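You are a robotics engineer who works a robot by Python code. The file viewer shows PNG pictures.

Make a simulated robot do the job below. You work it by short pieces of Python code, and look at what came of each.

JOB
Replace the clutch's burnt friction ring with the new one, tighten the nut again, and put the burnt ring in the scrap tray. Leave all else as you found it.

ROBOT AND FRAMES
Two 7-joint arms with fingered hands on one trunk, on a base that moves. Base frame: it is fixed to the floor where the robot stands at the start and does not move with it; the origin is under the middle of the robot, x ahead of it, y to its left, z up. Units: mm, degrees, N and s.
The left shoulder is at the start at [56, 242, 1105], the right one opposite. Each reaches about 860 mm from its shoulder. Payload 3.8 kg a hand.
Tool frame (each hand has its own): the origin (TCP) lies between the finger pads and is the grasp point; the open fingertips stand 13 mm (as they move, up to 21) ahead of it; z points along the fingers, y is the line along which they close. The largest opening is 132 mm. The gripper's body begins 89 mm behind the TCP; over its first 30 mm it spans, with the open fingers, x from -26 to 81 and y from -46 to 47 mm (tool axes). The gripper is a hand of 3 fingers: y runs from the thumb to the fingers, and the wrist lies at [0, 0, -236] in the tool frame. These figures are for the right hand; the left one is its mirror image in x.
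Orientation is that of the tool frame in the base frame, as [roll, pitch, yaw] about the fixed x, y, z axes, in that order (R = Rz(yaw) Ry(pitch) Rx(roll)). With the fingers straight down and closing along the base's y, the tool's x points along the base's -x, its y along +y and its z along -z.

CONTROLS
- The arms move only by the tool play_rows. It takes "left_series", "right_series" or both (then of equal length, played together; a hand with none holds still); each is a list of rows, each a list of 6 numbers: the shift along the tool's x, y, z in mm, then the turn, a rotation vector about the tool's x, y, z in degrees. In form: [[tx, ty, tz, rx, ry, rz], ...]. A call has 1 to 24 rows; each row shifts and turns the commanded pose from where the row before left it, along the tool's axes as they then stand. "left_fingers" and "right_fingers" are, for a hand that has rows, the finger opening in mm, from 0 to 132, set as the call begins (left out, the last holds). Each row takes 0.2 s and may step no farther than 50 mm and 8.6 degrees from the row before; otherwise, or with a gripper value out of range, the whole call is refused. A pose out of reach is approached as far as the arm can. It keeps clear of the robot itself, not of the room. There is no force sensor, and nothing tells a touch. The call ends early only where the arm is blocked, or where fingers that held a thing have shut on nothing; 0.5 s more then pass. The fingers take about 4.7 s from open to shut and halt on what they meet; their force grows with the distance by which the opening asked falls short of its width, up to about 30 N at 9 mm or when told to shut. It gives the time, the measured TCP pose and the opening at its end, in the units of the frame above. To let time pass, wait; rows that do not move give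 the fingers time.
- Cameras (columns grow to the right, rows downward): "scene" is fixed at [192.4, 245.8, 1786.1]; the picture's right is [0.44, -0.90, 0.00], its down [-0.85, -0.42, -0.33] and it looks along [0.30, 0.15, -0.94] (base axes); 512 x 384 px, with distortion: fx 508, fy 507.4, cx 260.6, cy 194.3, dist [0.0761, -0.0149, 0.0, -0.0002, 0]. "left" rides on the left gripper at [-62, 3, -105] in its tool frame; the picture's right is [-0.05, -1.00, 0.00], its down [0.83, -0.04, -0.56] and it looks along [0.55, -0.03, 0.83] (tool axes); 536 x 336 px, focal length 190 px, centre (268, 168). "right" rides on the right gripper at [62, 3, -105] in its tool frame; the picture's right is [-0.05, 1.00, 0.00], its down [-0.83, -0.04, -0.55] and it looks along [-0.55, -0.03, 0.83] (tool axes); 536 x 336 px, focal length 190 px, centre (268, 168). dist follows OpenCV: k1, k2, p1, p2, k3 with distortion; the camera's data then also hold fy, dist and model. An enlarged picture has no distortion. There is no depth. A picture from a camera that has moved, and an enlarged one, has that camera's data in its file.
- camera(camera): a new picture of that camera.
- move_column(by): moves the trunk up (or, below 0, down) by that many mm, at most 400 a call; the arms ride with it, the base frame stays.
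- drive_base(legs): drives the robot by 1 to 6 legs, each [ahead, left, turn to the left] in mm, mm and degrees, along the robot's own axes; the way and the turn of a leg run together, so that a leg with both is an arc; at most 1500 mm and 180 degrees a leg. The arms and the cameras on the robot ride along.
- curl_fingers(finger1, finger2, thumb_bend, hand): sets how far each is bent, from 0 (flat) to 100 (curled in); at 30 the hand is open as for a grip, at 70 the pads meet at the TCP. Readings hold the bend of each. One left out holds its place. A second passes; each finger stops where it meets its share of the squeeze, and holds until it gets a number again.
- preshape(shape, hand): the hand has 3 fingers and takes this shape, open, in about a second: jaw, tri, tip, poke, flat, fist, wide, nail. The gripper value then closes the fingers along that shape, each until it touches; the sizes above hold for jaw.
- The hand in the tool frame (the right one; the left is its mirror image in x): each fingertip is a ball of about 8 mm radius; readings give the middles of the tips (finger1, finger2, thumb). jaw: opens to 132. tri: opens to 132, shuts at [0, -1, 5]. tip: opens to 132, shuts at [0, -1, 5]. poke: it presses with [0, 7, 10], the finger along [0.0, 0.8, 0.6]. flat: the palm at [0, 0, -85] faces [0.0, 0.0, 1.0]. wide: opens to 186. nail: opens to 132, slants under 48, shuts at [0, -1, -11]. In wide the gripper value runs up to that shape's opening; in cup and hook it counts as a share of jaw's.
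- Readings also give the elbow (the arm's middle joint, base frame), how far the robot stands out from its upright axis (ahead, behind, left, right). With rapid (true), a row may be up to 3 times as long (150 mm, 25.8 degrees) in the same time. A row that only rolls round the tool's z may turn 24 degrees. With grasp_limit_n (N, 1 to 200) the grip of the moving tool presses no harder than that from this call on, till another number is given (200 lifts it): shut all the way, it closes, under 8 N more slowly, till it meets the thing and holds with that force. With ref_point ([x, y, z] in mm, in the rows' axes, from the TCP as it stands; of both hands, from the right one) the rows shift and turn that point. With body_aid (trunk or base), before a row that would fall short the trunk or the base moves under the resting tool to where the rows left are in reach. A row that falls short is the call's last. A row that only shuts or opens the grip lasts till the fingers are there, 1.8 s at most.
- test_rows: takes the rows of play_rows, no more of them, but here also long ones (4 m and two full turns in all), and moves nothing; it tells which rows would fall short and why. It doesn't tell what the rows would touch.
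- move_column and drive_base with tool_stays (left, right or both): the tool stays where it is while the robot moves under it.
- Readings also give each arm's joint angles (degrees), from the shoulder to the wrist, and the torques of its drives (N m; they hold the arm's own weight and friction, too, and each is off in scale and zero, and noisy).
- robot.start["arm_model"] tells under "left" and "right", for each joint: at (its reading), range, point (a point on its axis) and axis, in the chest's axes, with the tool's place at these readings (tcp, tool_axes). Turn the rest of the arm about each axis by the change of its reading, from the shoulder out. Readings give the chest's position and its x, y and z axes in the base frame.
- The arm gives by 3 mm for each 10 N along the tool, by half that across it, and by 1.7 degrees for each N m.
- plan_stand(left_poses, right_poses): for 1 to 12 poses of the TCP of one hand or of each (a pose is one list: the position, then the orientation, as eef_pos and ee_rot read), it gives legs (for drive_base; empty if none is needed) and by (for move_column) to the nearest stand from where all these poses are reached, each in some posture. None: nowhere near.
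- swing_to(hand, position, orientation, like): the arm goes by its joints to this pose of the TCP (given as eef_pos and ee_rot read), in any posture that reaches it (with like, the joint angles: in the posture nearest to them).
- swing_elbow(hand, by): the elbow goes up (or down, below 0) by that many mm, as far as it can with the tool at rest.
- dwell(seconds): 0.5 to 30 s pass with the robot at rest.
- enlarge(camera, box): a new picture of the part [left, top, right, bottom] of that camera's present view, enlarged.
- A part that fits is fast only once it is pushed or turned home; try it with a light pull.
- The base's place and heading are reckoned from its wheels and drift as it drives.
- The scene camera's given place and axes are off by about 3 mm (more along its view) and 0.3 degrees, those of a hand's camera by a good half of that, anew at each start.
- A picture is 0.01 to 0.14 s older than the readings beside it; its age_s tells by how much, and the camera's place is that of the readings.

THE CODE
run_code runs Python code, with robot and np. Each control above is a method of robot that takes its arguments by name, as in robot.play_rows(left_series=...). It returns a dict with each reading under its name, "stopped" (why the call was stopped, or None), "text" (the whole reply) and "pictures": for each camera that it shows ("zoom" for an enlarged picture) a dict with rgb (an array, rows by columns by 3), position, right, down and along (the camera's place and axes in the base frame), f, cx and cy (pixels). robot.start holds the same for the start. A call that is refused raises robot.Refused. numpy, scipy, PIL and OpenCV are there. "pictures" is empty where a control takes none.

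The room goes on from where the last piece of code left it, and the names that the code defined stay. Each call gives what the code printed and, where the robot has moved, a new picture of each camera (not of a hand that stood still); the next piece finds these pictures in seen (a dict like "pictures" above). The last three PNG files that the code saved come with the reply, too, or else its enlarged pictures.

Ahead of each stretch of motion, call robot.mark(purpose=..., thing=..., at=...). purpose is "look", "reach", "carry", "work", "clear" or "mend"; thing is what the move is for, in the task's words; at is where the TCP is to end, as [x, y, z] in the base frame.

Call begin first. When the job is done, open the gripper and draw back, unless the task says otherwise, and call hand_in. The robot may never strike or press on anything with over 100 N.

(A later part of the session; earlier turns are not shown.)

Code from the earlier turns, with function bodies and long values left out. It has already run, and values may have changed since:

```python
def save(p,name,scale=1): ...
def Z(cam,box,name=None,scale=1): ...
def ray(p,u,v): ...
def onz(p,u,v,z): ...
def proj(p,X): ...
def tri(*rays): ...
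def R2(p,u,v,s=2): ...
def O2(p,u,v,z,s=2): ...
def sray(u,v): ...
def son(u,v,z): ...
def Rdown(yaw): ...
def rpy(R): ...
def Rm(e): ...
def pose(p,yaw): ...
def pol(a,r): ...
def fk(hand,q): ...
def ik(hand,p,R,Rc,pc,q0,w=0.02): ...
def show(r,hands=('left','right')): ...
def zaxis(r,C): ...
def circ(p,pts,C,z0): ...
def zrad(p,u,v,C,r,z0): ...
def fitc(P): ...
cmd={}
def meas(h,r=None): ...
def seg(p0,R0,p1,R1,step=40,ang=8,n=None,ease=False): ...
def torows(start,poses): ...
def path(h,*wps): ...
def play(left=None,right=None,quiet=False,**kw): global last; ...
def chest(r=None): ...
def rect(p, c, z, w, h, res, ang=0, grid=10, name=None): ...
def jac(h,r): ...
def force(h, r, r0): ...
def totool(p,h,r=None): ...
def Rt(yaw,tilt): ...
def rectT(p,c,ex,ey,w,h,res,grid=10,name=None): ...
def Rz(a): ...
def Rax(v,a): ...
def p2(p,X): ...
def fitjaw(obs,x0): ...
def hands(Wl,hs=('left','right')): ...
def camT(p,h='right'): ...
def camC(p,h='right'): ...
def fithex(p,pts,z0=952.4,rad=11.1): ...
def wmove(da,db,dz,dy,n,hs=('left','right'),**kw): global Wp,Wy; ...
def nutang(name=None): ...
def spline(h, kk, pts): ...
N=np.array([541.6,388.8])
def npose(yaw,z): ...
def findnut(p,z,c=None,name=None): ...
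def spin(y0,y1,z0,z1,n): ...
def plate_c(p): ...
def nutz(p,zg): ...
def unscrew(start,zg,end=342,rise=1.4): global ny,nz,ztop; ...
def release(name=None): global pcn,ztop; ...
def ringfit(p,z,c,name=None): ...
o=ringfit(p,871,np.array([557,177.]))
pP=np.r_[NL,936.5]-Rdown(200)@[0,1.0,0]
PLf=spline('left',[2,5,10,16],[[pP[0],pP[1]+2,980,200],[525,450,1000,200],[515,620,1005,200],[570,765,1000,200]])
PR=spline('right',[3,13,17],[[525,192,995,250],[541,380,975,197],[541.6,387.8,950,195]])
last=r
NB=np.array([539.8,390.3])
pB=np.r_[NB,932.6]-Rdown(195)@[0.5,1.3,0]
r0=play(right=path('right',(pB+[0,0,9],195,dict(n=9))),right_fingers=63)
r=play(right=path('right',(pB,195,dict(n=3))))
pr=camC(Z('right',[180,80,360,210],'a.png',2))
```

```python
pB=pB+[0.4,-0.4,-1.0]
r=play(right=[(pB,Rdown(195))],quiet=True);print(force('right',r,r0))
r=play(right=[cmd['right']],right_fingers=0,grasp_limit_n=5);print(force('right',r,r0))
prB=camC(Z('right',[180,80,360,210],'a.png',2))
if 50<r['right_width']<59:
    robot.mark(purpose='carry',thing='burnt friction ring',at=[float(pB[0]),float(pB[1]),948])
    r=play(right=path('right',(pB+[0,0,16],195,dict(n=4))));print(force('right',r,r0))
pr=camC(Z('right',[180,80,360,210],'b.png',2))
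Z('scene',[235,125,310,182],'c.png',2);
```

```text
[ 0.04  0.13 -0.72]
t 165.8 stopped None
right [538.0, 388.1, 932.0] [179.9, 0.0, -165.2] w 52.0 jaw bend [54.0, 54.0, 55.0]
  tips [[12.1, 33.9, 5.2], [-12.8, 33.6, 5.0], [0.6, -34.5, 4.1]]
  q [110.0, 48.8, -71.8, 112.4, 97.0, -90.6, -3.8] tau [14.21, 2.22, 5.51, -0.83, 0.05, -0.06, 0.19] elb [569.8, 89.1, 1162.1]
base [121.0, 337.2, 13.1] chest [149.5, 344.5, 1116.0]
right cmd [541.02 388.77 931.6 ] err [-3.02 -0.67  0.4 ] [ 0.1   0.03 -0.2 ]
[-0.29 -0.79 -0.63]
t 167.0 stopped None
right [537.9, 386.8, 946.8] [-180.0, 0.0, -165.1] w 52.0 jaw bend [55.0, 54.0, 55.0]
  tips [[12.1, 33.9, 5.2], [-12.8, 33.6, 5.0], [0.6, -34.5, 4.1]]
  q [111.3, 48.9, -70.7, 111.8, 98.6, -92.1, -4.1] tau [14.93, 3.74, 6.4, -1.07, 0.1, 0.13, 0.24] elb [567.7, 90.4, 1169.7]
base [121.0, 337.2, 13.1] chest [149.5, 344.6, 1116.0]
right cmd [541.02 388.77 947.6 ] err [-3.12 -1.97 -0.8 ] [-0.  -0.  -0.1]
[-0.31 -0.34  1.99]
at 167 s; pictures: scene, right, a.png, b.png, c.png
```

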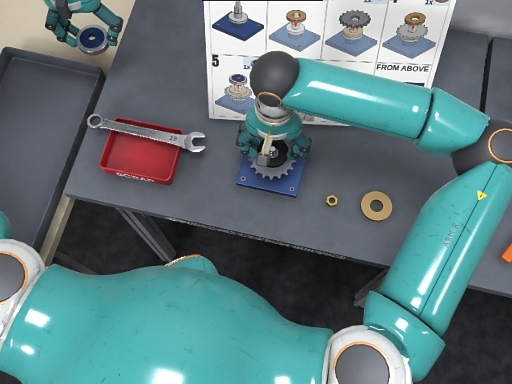

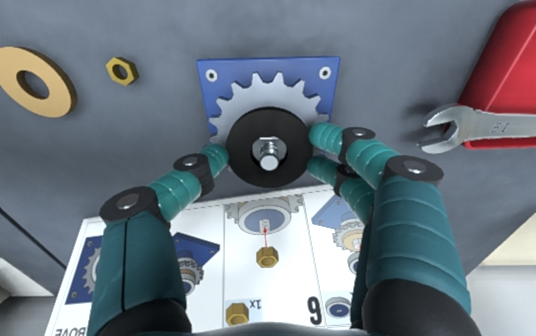

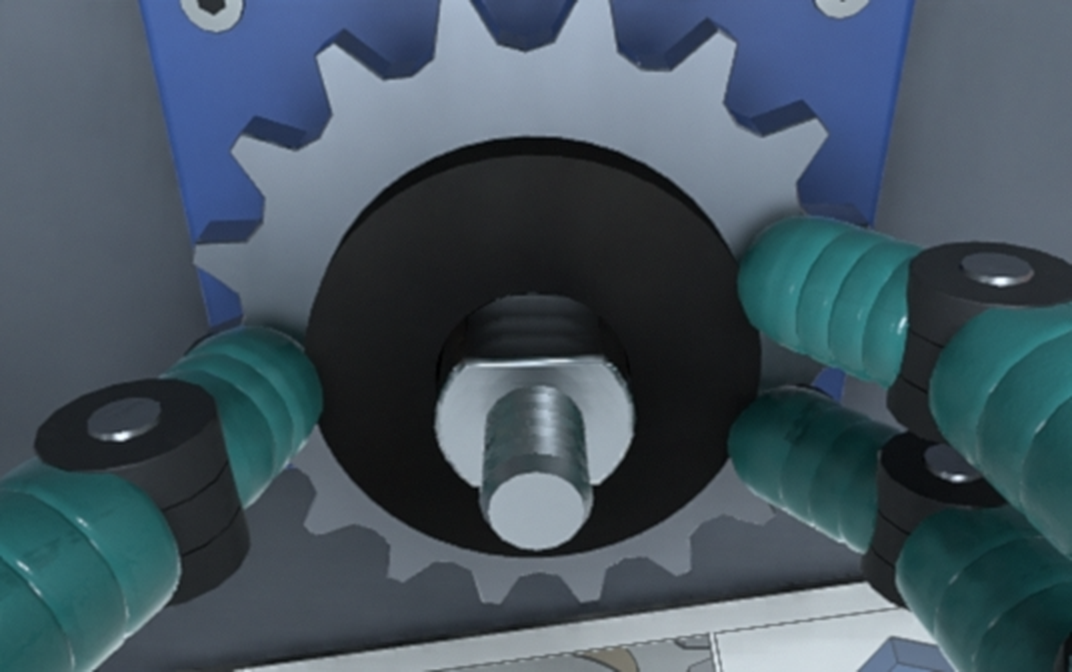

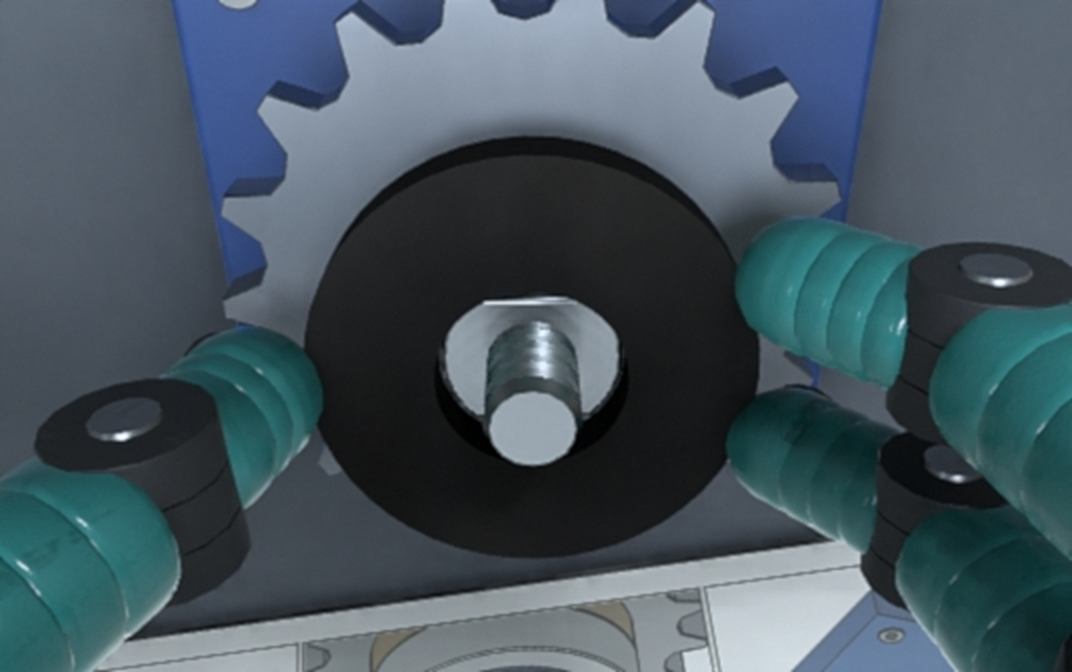

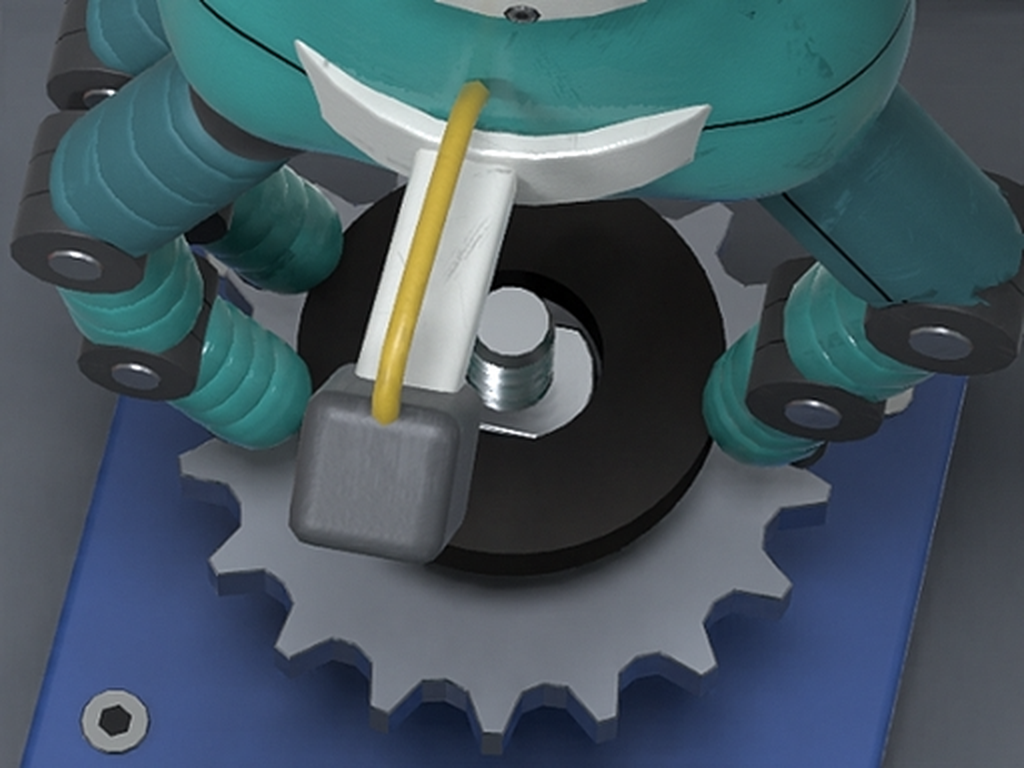

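```python
prB16=pr
robot.mark(purpose='carry',thing='burnt friction ring',at=[442,622,880])
PR=spline('right',[3,5,10,15,18],[[pB[0],pB[1],974,195],[pB[0]-1,pB[1]+4,985,195],[480,530,980,195],[443,620,940,195],[442.5,622,915,195]])
r=play(right=PR)
pr=camC(Z('right',[90,0,450,230],'a.png',2));rect(pr,[442.5,622],896.5,150,170,0.2,15,name='b.png');
```

```text
t 171.0 stopped None
right [441.6, 619.4, 913.9] [179.9, 0.0, -165.1] w 52.0 jaw bend [55.0, 54.0, 55.0]
  tips [[12.1, 33.9, 5.2], [-12.8, 33.6, 5.0], [0.6, -34.5, 4.1]]
  q [122.7, 5.9, -76.8, 74.2, 97.0, -87.3, 2.1] tau [14.58, 4.54, 6.04, -0.91, 0.07, 0.21, 0.19] elb [500.4, 325.2, 1159.5]
base [121.0, 337.2, 13.1] chest [150.7, 344.5, 1114.6]
right cmd [442.5 622.  915. ] err [-0.9 -2.6 -1.1] [ 0.1   0.03 -0.1 ]
at 171 s; pictures: scene, right, a.png, b.png
```

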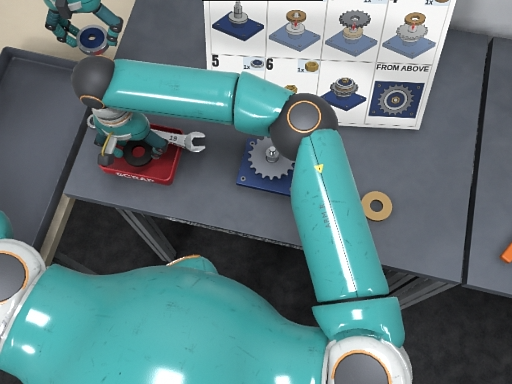

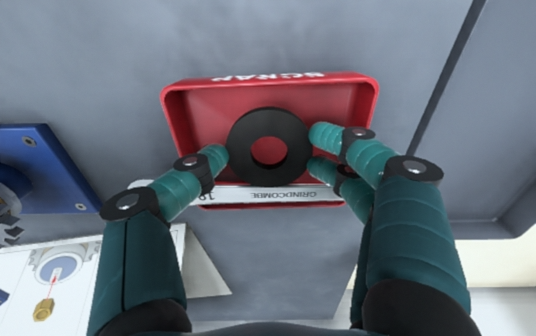

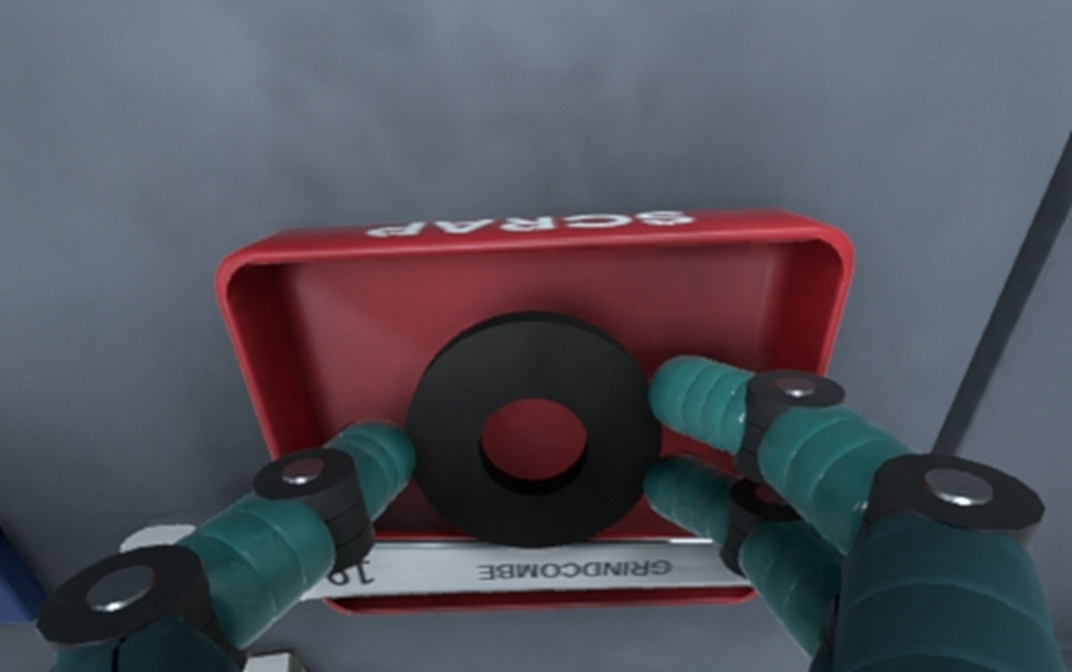

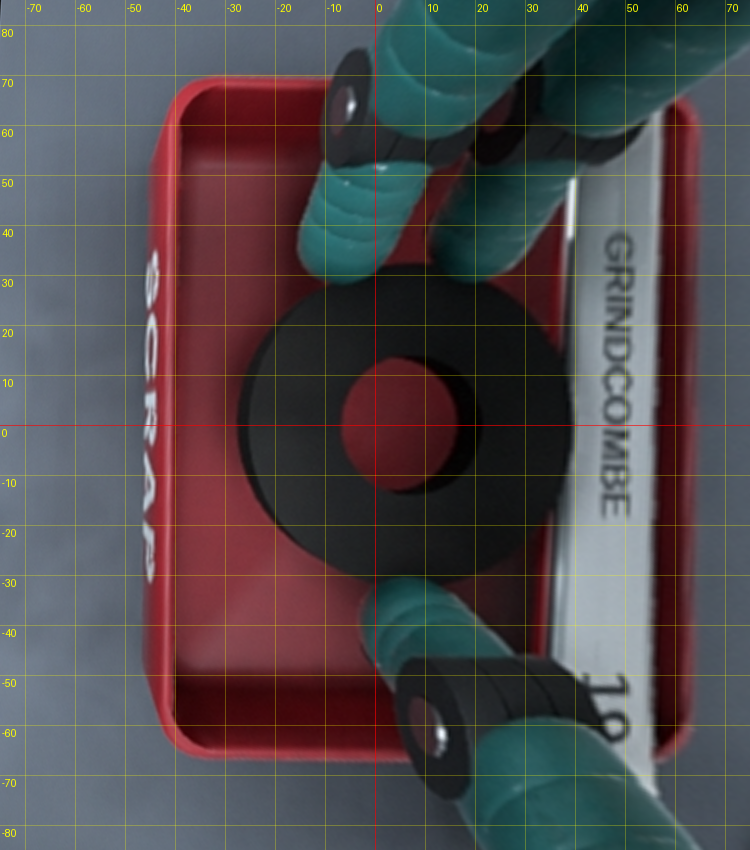

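```python
pT=np.r_[np.array([442.5,622])+pol(15,-3)+pol(105,1.5),878.5];r0=last
r=play(right=path('right',(pT+[0,0,27],195,dict(n=1)),(pT+[0,0,5],195,dict(n=3)),(pT,195,dict(n=2))));print(force('right',r,r0))
robot.mark(purpose='clear',thing='burnt friction ring',at=[float(pT[0]),float(pT[1]),930])
r=play(right=[cmd['right']],right_fingers=62,quiet=True);print(force('right',r,r0))
Z('right',[90,0,450,230],'a.png',2)
robot.mark(purpose='reach',thing='new friction ring',at=[557,176,875])
PR=spline('right',[3,6,10,16,19],[[pT[0],pT[1],925,195],[455,560,985,195],[505,380,990,195],[557,180,930,195],[557.5,176,897,195]])
r=play(right=PR,right_fingers=62)
pr=camC(Z('right',[180,60,360,190],'b.png',2));o=ringfit(pr,870,np.array([557,177.]));print(o,pr['position'][2]-(pr['position'][2]-870)*29/o[0][1])
hub_s=Z('scene',[235,125,310,182],'c.png',2);
```

```text
t 172.7 stopped None
right [436.8, 621.1, 879.0] [179.9, 0.0, -165.1] w 52.0 jaw bend [55.0, 54.0, 55.0]
  tips [[12.1, 33.9, 5.2], [-12.8, 33.6, 5.0], [0.6, -34.5, 4.1]]
  q [119.4, 4.5, -79.0, 74.4, 94.1, -84.8, 2.9] tau [14.98, 4.48, 6.01, -0.91, 0.04, 0.13, 0.28] elb [501.0, 330.3, 1139.7]
base [121.0, 337.2, 13.1] chest [150.7, 344.4, 1114.6]
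right cmd [439.21 622.67 878.5 ] err [-2.41 -1.57  0.5 ] [ 0.1   0.03 -0.1 ]
[ 0.15 -0.27  0.45]
[ 0.07 -0.24  0.37]
Traceback (most recent call last):
  File "code70", line 8, in <module>
    r=play(right=PR,right_fingers=62)
  File "code14", line 32, in play
    r=robot.play_rows(**a,**kw);last=r;log.append(r)
Refused: row 9 steps farther than a row can; nothing moved
at 174 s; pictures: scene, right, a.png
```

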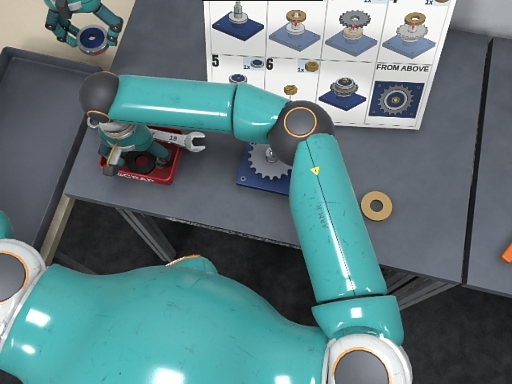

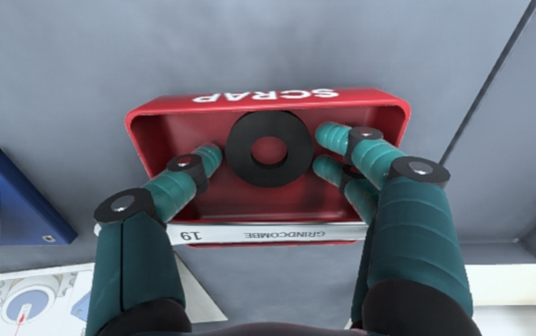

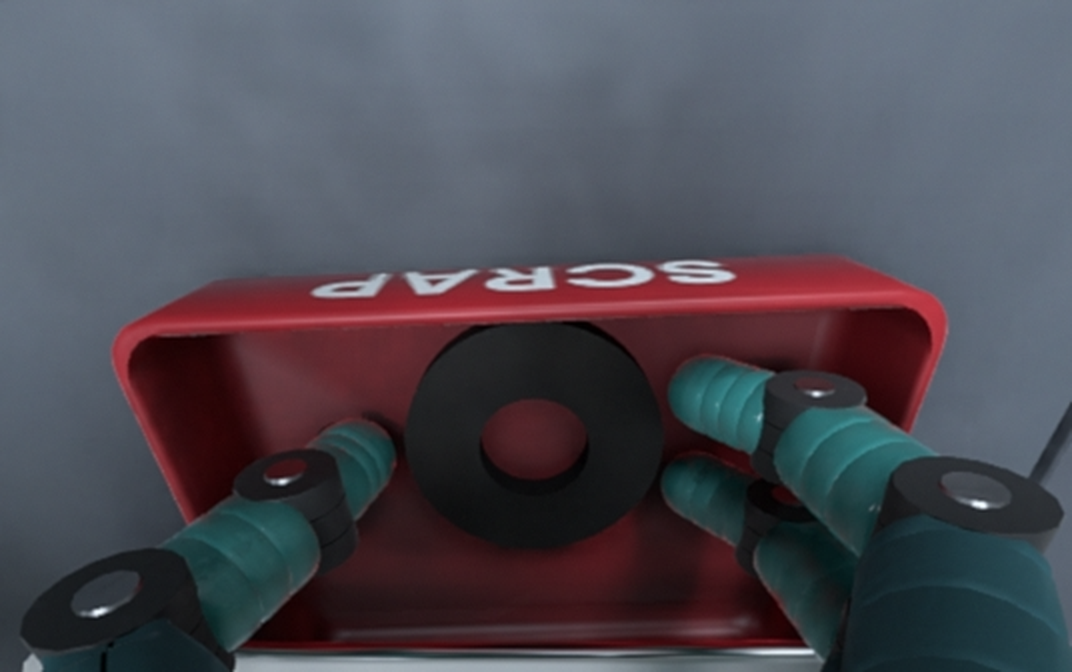

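```python
PR=spline('right',[3,7,12,19,22],[[pT[0],pT[1],925,195],[455,560,985,195],[505,380,990,195],[557,180,930,195],[557.5,176,897,195]])
r=play(right=PR,right_fingers=65)
pr=camC(Z('right',[180,60,360,190],'b.png',2));o=ringfit(pr,870,np.array([557,177.]));print(o,pr['position'][2]-(pr['position'][2]-870)*29/o[0][1])
hub_s=Z('scene',[235,125,310,182],'c.png',2);
```

```text
t 178.4 stopped None
right [554.3, 174.6, 894.7] [179.9, 0.0, -165.1] w 64.7 jaw bend [51.0, 50.0, 50.0]
  tips [[12.3, 39.5, 5.9], [-12.2, 40.0, 4.7], [-0.2, -42.5, 3.5]]
  q [91.0, 87.6, -65.6, 131.0, 95.2, -83.6, -26.4] tau [9.68, 3.95, 5.27, -0.77, -0.01, 0.13, 0.23] elb [468.6, -109.0, 1160.6]
base [121.0, 337.2, 13.1] chest [150.7, 344.4, 1114.7]
right cmd [557.5 176.  897. ] err [-3.2 -1.4 -2.3] [ 0.1   0.03 -0.1 ]
[(array([557.02, 177.42]), np.float64(29.03)), (array([557.48, 177.48]), np.float64(12.66))] 870.1364106097141
at 178 s; pictures: scene, right, b.png, c.png
```

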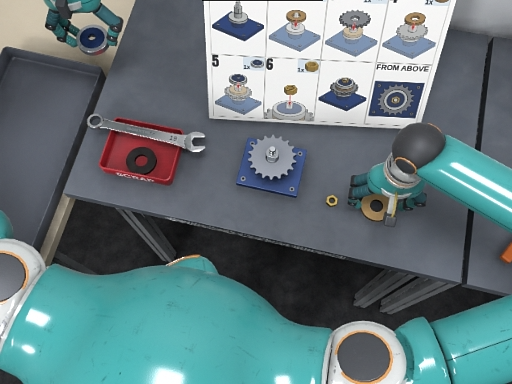

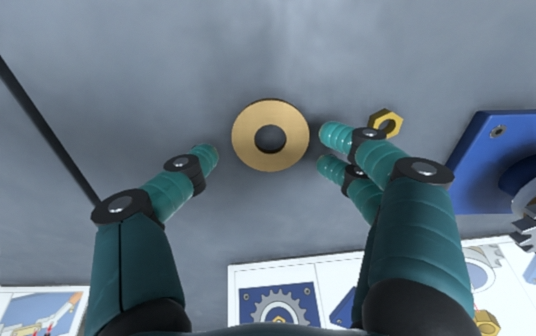

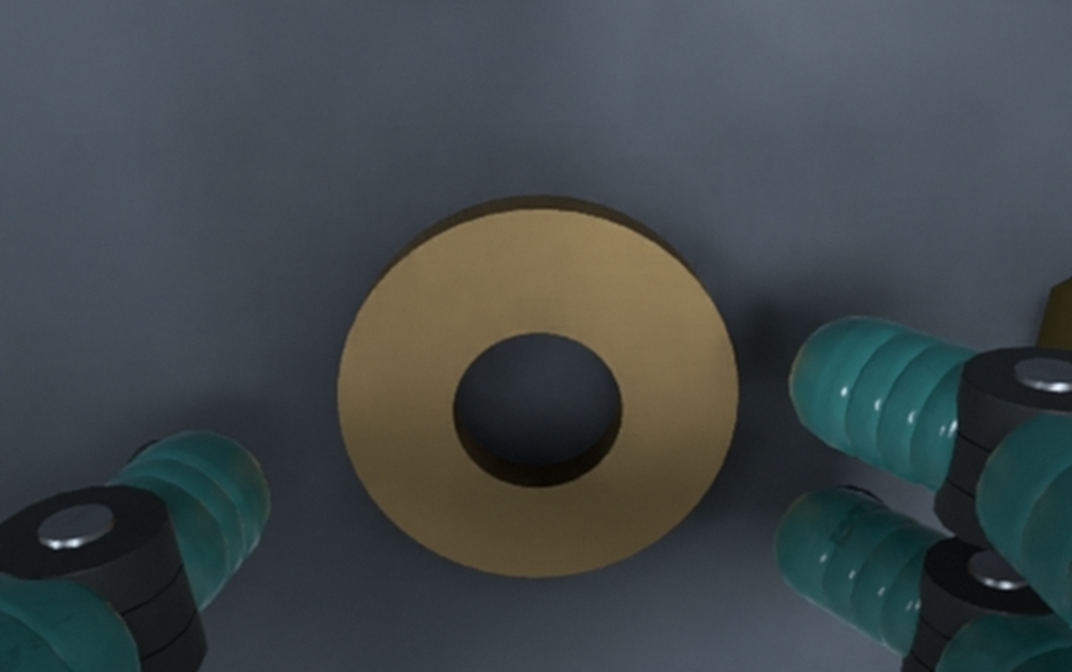

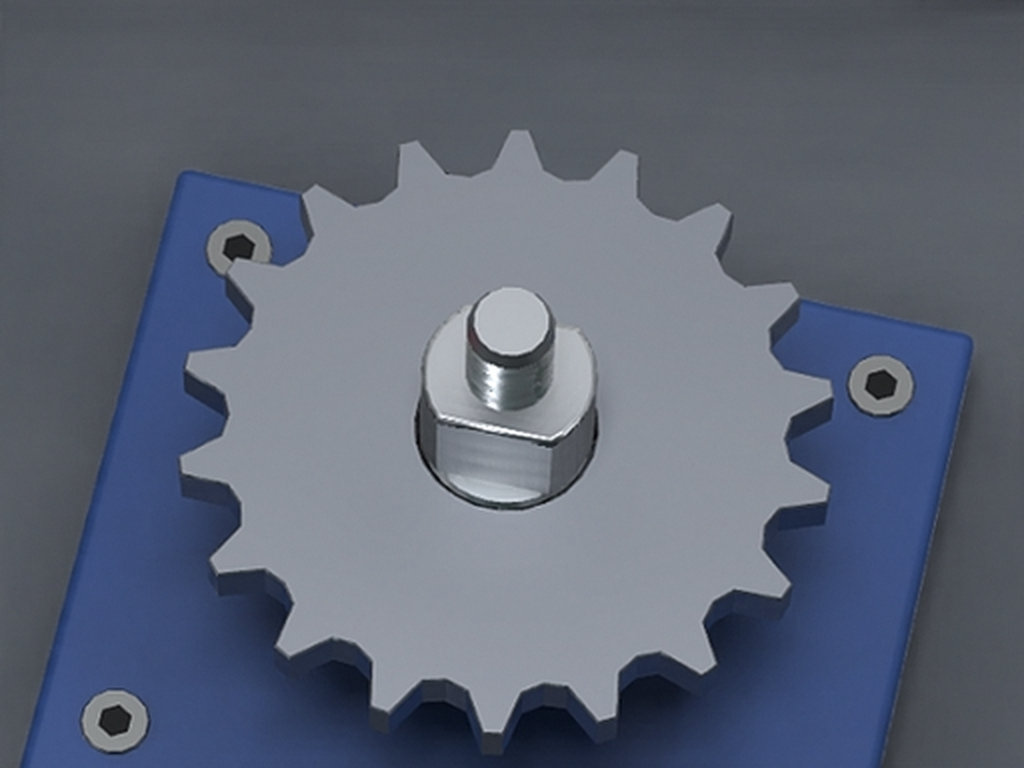

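```python
pN=np.r_[557.2,177.45,874.6]-Rdown(195)@[0.6,1.3,0];r0=last
r=play(right=path('right',(pN+[0,0,6],195,dict(n=2)),(pN,195,dict(n=2))),quiet=True);print(force('right',r,r0))
r=play(right=[cmd['right']],right_fingers=0,grasp_limit_n=5);print(force('right',r,r0))
Z('right',[180,80,360,210],'a.png',2)
if 50<r['right_width']<59:
    robot.mark(purpose='carry',thing='new friction ring',at=[float(pB[0]),float(pB[1]),932])
    r=play(right=path('right',(pN+[0,0,16],195,dict(n=2))))
pr=camC(Z('right',[180,80,360,210],'b.png',2))
```

```text
[-0.59  0.16 -1.32]
t 180.9 stopped None
right [555.4, 176.1, 874.2] [179.9, 0.0, -165.1] w 51.8 jaw bend [55.0, 54.0, 54.0]
  tips [[11.0, 34.1, 4.3], [-12.0, 35.0, 5.5], [0.0, -35.4, 3.8]]
  q [89.8, 86.6, -68.7, 130.8, 91.9, -80.9, -26.0] tau [8.56, 4.93, 5.15, 0.09, 0.04, 0.12, 0.2] elb [468.7, -111.8, 1155.0]
base [121.0, 337.2, 13.1] chest [151.6, 344.8, 1115.0]
right cmd [558.12 176.35 874.6 ] err [-2.72 -0.25 -0.4 ] [ 0.1   0.03 -0.1 ]
[-0.53 -0.18 -0.82]
t 181.7 stopped None
right [555.4, 176.5, 890.8] [179.9, 0.0, -165.1] w 51.8 jaw bend [54.0, 54.0, 54.0]
  tips [[11.0, 34.1, 4.3], [-12.0, 35.0, 5.5], [0.0, -35.4, 3.8]]
  q [91.4, 87.2, -67.3, 130.8, 94.4, -82.7, -26.2] tau [9.41, 4.81, 5.54, -0.68, 0.01, 0.13, 0.28] elb [467.3, -107.7, 1161.7]
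base [121.0, 337.2, 13.1] chest [151.7, 344.7, 1115.0]
right cmd [558.12 176.35 890.6 ] err [-2.72  0.15  0.2 ] [ 0.1   0.03 -0.1 ]
at 182 s; pictures: scene, right, a.png, b.png
```

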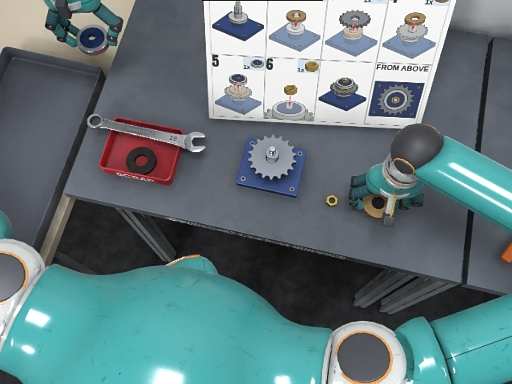

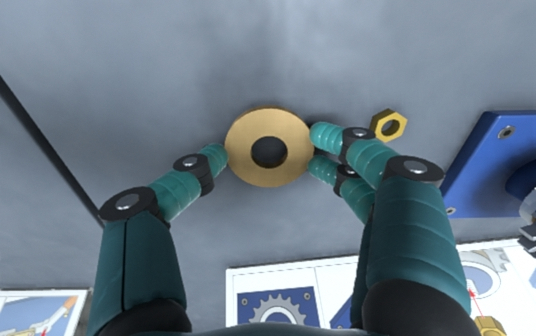

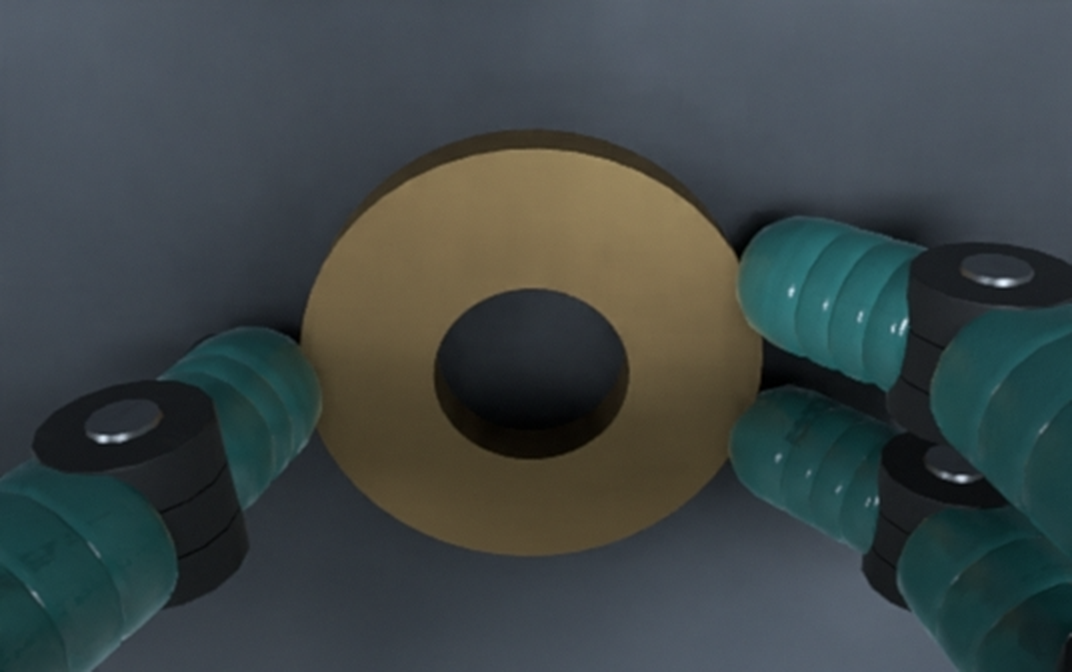

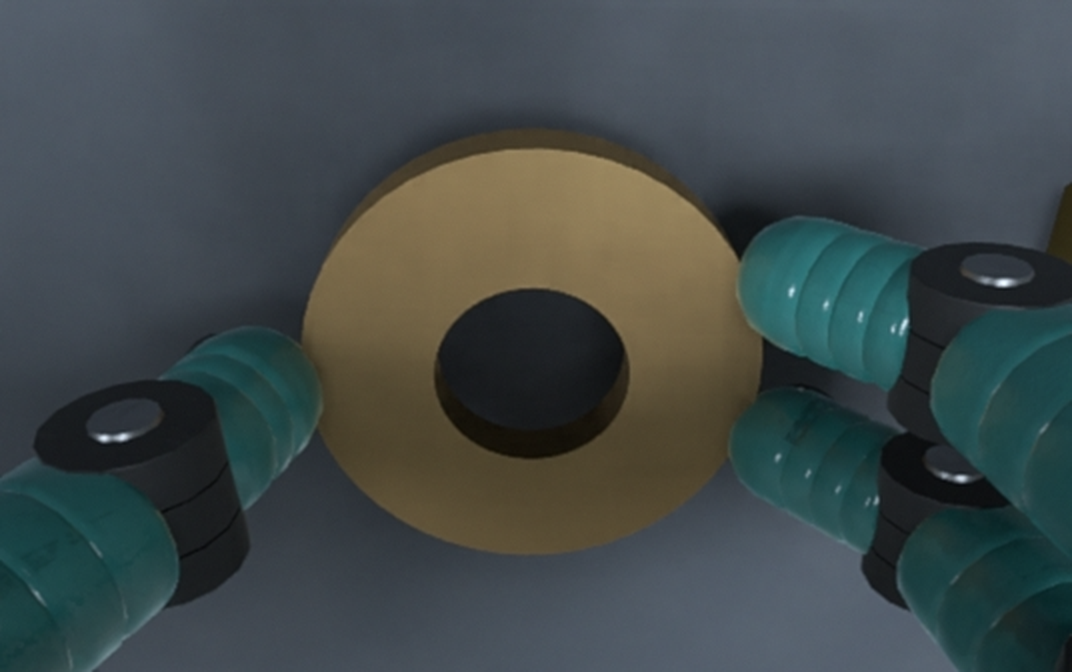

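```python
tgt=pB[:2]+pol(15,0.7)
PR=spline('right',[4,9,12,16],[[556,200,965,195],[543,370,985,195],[tgt[0],tgt[1],973,195],[tgt[0],tgt[1],951.5,195]])
r=play(right=PR);r0=r
pr=camC(Z('right',[180,60,360,210],'a.png',2));o=ringfit(pr,947.5,NB);print(o,pr['position'][2]-(pr['position'][2]-947.5)*29/o[0][1])
pz=camC(Z('right',[225,118,313,175],'b.png',2))
Z('scene',[235,125,310,182],'c.png',2);
```

```text
t 185.2 stopped None
right [539.7, 388.0, 950.2] [179.9, 0.0, -165.2] w 51.8 jaw bend [54.0, 54.0, 54.0]
  tips [[11.0, 34.1, 4.3], [-12.0, 35.0, 5.5], [0.0, -35.4, 3.8]]
  q [110.9, 48.9, -69.1, 111.8, 98.6, -93.1, -4.0] tau [14.62, 2.7, 6.31, -1.18, 0.0, 0.21, 0.21] elb [566.9, 88.2, 1164.0]
base [121.0, 337.2, 13.1] chest [151.7, 344.7, 1115.0]
right cmd [541.7  388.95 951.5 ] err [-2.   -0.95 -1.3 ] [ 0.1   0.03 -0.2 ]
[(array([540.06, 389.07]), np.float64(28.85)), (array([540.25, 389.09]), np.float64(12.53))] 946.9332755632582
at 185 s; pictures: scene, right, a.png, b.png, c.png
```

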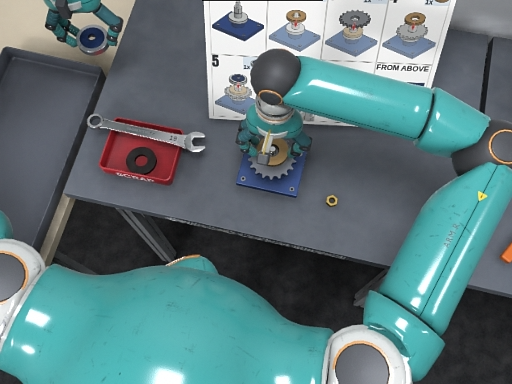

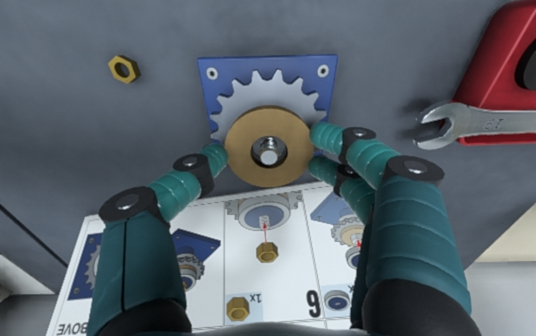

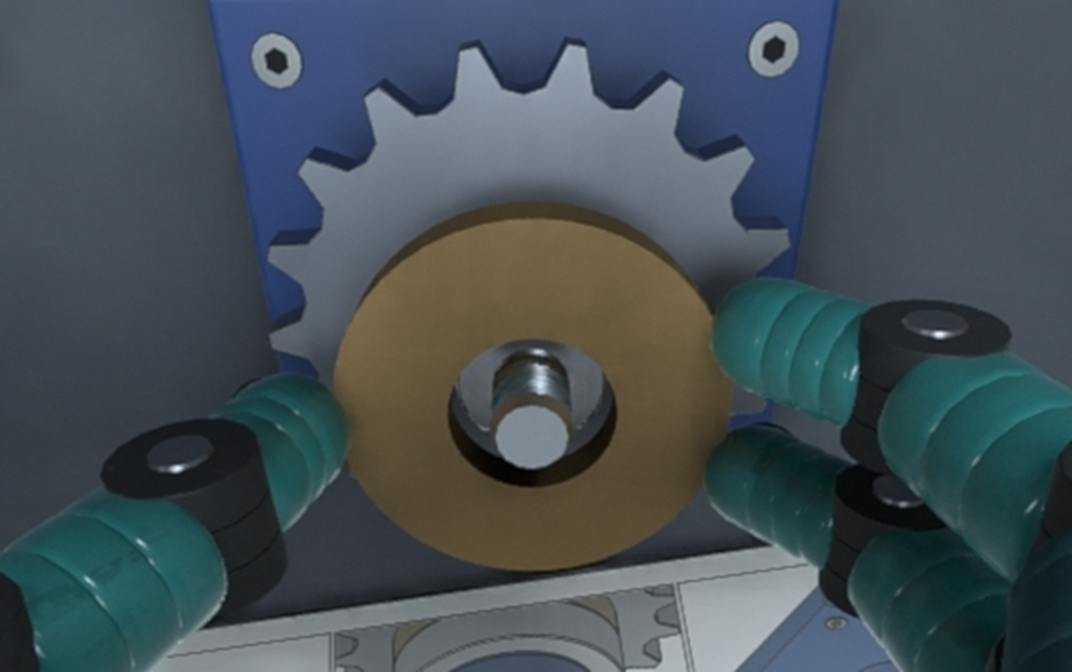

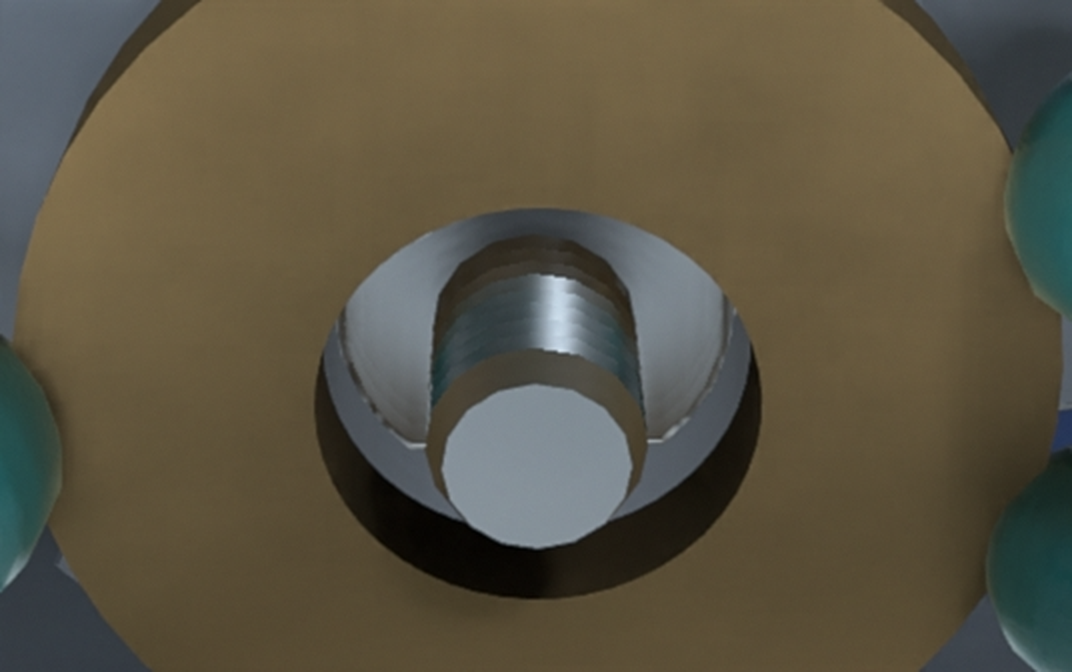

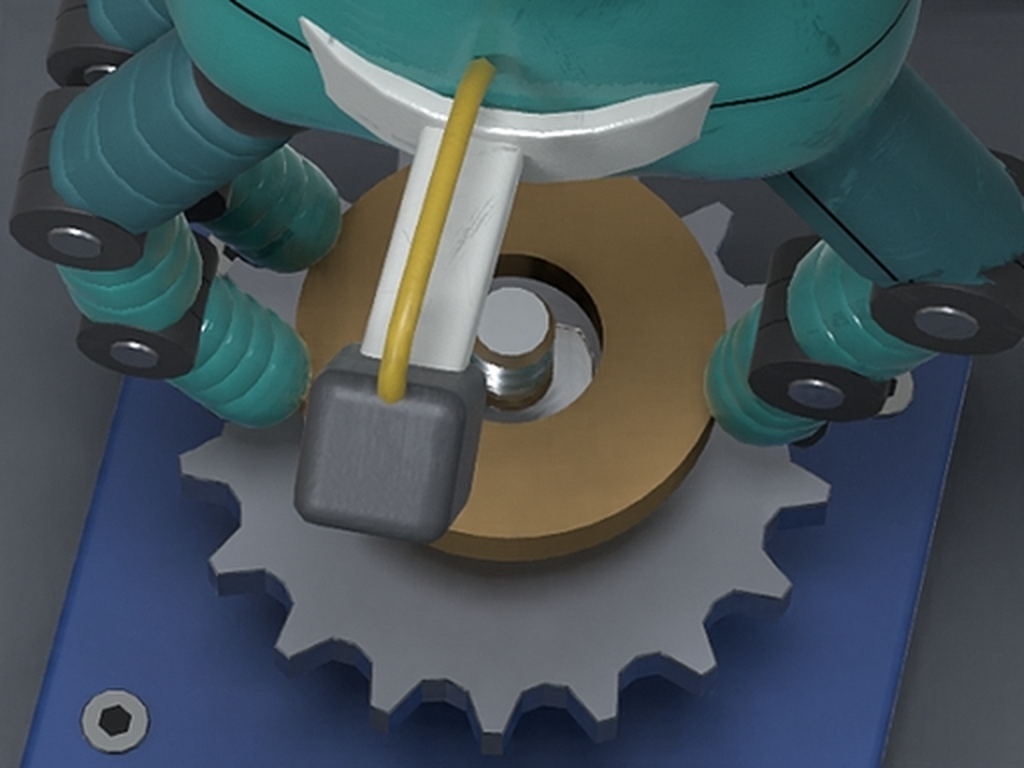

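```python
st_pts=[(442,467),(633,462),(535,384),(538,549)];h_pts=[(314,402),(762,398),(540,208),(540,599)]
for zs in (953.9,): print('stud',fitc([O2(pz,u,v,zs) for u,v in st_pts]))
for zr in (947.0,947.5): print('hole',zr,fitc([O2(pz,u,v,zr) for u,v in h_pts]))
print('outer',fitc([O2(pr,u,v,947.5) for u,v in [(333,385),(533,218),(731,385),(533,571)]]))
print('screws',[O2(pr,u,v,874) for u,v in [(276,61),(773,49)]],np.linalg.norm(O2(pr,276,61,874)-O2(pr,773,49,874)))
# reference: burnt ring on hub
print('ref stud',fitc([O2(prB16,u,v,953.9) for u,v in [(489,430),(576,427),(532,391),(533,465)]]),'ref hole',fitc([O2(prB16,u,v,943.1) for u,v in [(435,375),(629,372),(532,296),(532,463)]]),fitc([O2(prB16,u,v,943.1) for u,v in [(304,355),(759,355),(532,155),(532,557)]]))
```

```text
stud (array([540.04, 389.11]), np.float64(5.079449736897585), np.float64(0.0017289348890156585))
hole 947.0 (array([540.58, 389.29]), np.float64(12.46089762471846), np.float64(0.03386709202442558))
hole 947.5 (array([540.31, 389.23]), np.float64(12.403998548811694), np.float64(0.03371244776860731))
outer (array([540.29, 389.13]), np.float64(28.940833464284548), np.float64(0.031162319146488))
screws [array([513.55, 333.09, 874.  ]), array([491.61, 426.47, 874.  ])] 95.92439082135265
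ref stud (array([540.72, 389.29]), np.float64(5.172099865164412), np.float64(0.006831368084304671)) ref hole (array([540.7, 389.3]), np.float64(12.30369572862912), np.float64(0.1088658094024403)) (array([540.4 , 389.16]), np.float64(28.840132084991343), np.float64(0.03346447440606357))
at 185 s; pictures: none, as the robot has not moved
```

```python
tgt=tgt+[-0.3,-0.1]
r=play(right=path('right',([tgt[0],tgt[1],950.5],195,dict(n=1)),([tgt[0],tgt[1],945],195,dict(n=3))),quiet=True);f=force('right',r,r0);print(f,r['right_width'])
pr=camC(Z('right',[180,60,360,210],'a.png',2));o=ringfit(pr,941,NB);print(o)
if abs(o[0][1]-28.85)<0.25 and f[2]>-3:
    r=play(right=path('right',([tgt[0],tgt[1],931.6],195,dict(n=4))));print(force('right',r,r0))
    pr=camC(Z('right',[180,60,360,210],'b.png',2));print(ringfit(pr,927.6,NB))
Z('scene',[235,125,310,182],'c.png',2);
```

```text
[-0.04  0.04 -0.63] 51.8
[(array([539.72, 388.93]), np.float64(28.82)), (array([540.04, 389.04]), np.float64(12.54))]
t 187.5 stopped None
right [538.0, 389.1, 933.0] [179.9, 0.0, -165.1] w 51.8 jaw bend [55.0, 54.0, 54.0]
  tips [[11.0, 34.1, 4.3], [-12.0, 35.0, 5.5], [0.0, -35.4, 3.8]]
  q [109.1, 48.4, -70.2, 112.5, 96.3, -91.8, -3.6] tau [14.12, 2.13, 5.82, -1.28, -0.04, 0.34, 0.16] elb [569.6, 91.0, 1154.3]
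base [121.0, 337.2, 13.1] chest [151.7, 344.7, 1115.1]
right cmd [541.4  388.85 931.6 ] err [-3.4   0.25  1.4 ] [ 0.1   0.03 -0.1 ]
[ 0.06  0.64 -1.9 ]
[(array([539.71, 388.89]), np.float64(28.76)), (array([547.53, 390.24]), np.float64(13.83))]
at 187 s; pictures: scene, right, a.png, b.png, c.png
```

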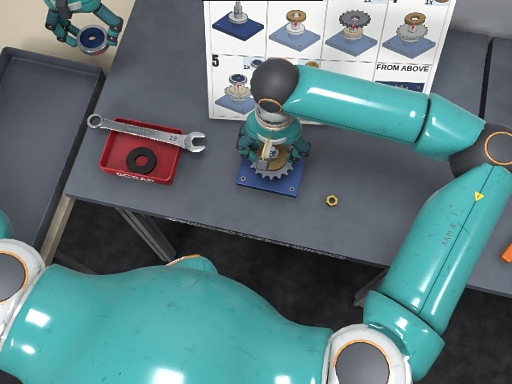

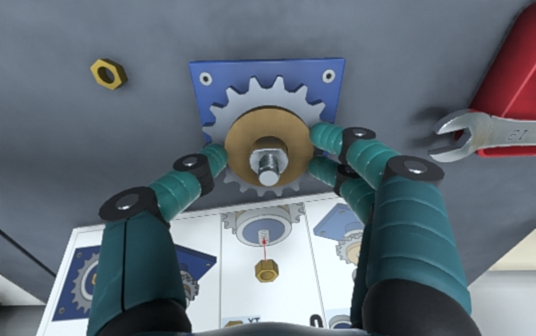

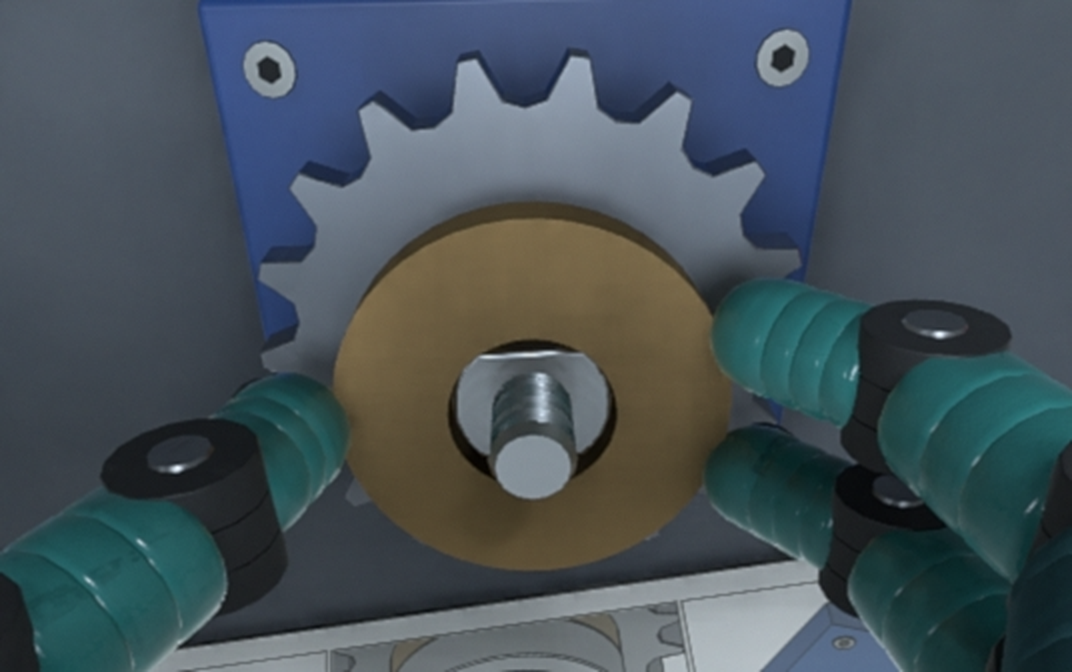

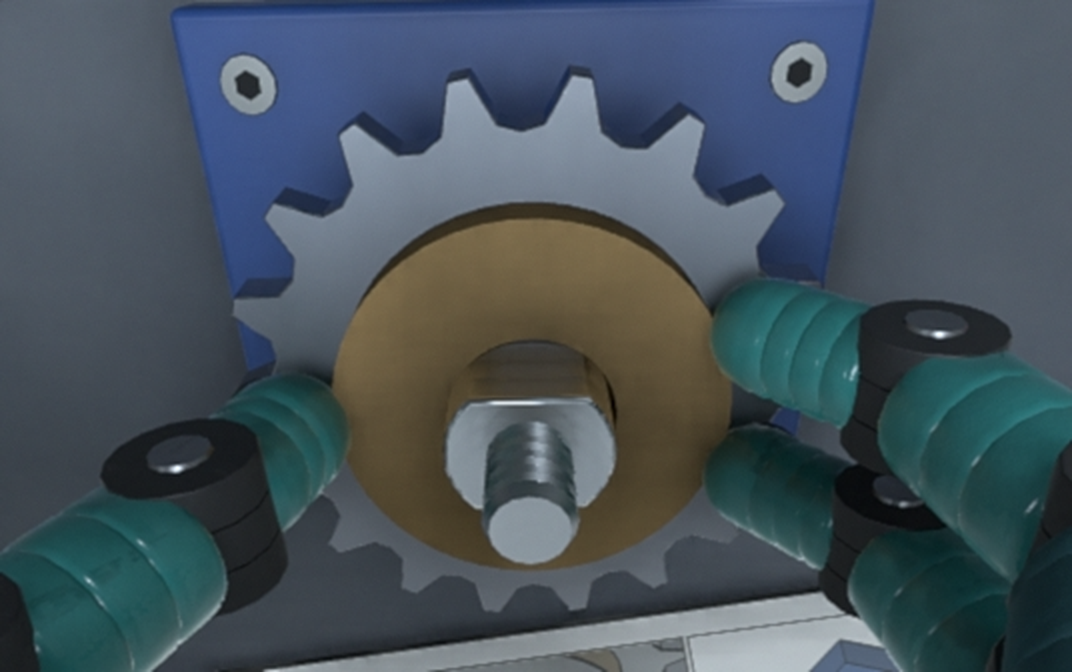

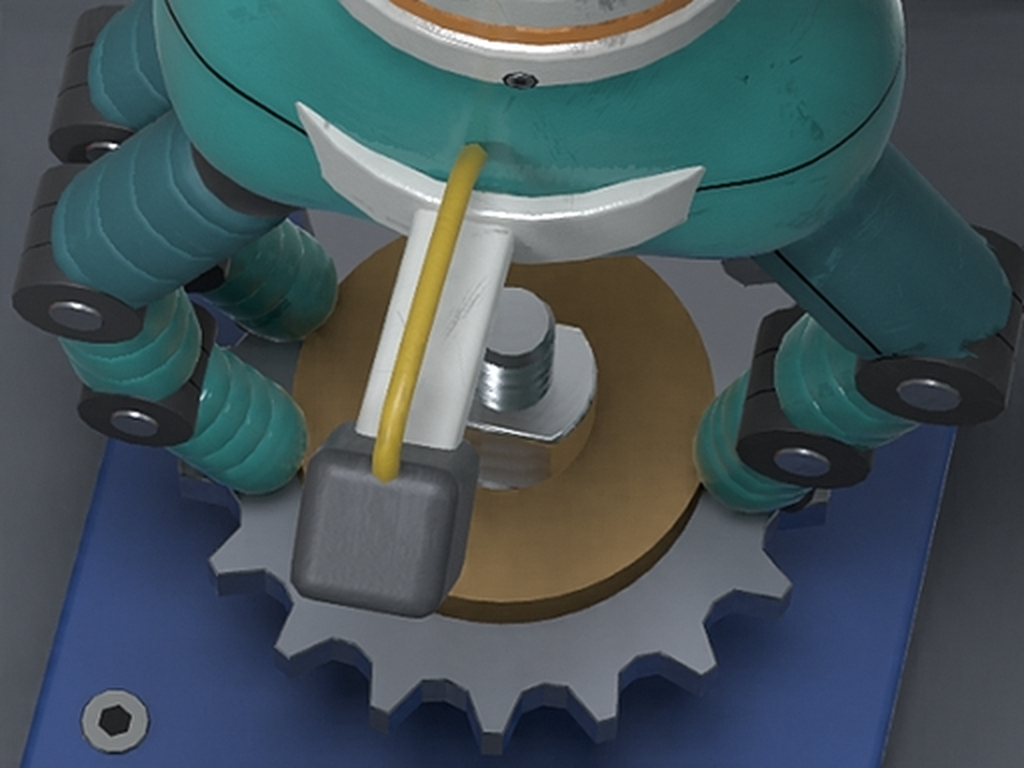

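```python
robot.mark(purpose='clear',thing='new friction ring',at=[float(tgt[0]),float(tgt[1]),975])
r=play(right=[cmd['right']]*2+path('right',([tgt[0],tgt[1],940],195,dict(n=1)),([tgt[0],tgt[1],978],195,dict(n=2))),right_fingers=66,quiet=True)
robot.mark(purpose='reach',thing='nut',at=[529,257,875])
PR=spline('right',[3,7,12],[[538,350,985,210],[530,265,955,240],[529.5,257.5,897,257]])
PLf=spline('left',[7,12],[[515,640,1005,200],[517,560,1003,200]])
r=play(right=PR,left=PLf,right_fingers=28)
pr=camC(Z('right',[200,80,340,190],'a.png',2));dn=findnut(pr,874,np.array([529,257.]),name='b.png');print(dn)
Z('scene',[235,125,310,182],'c.png',2);
```

```text
t 192.6 stopped None
left [518.2, 559.6, 1006.6] [179.7, 0.1, -159.9] w 51.0 jaw bend [54.0, 54.0, 55.0]
  tips [[-12.0, 34.5, 4.6], [12.2, 35.2, 3.9], [-0.8, -33.3, 4.5]]
  q [111.1, 62.2, -62.6, 112.4, -75.4, 99.8, -5.7] tau [15.22, 4.17, 7.35, -1.56, 0.11, 0.0, 0.01] elb [365.2, 808.1, 1186.6]
right [526.4, 255.7, 895.9] [179.9, -0.1, -103.3] w 29.3 jaw bend [62.0, 62.0, 61.0]
  tips [[12.0, 21.2, 5.2], [-12.2, 22.4, 4.6], [0.2, -22.2, 3.9]]
  q [94.6, 70.8, -64.1, 131.4, 93.1, -90.0, -71.4] tau [12.32, 3.96, 5.81, -0.14, 0.07, 0.14, 0.31] elb [526.8, -40.4, 1131.0]
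base [121.0, 337.2, 13.1] chest [150.5, 344.1, 1113.4]
left cmd [ 517.  560. 1003.] err [ 1.2 -0.4  3.6] [0.32 0.01 0.1 ]
right cmd [529.5 257.5 897. ] err [-3.1 -1.8 -1.1] [-0.07  0.12 -0.3 ]
{'c': array([529.59, 255.39]), 'ang': np.float64(13.6), 'af': np.float64(18.98), 'inl': np.float64(1.0)}
at 193 s; pictures: scene, right, left, a.png, b.png, c.png
```

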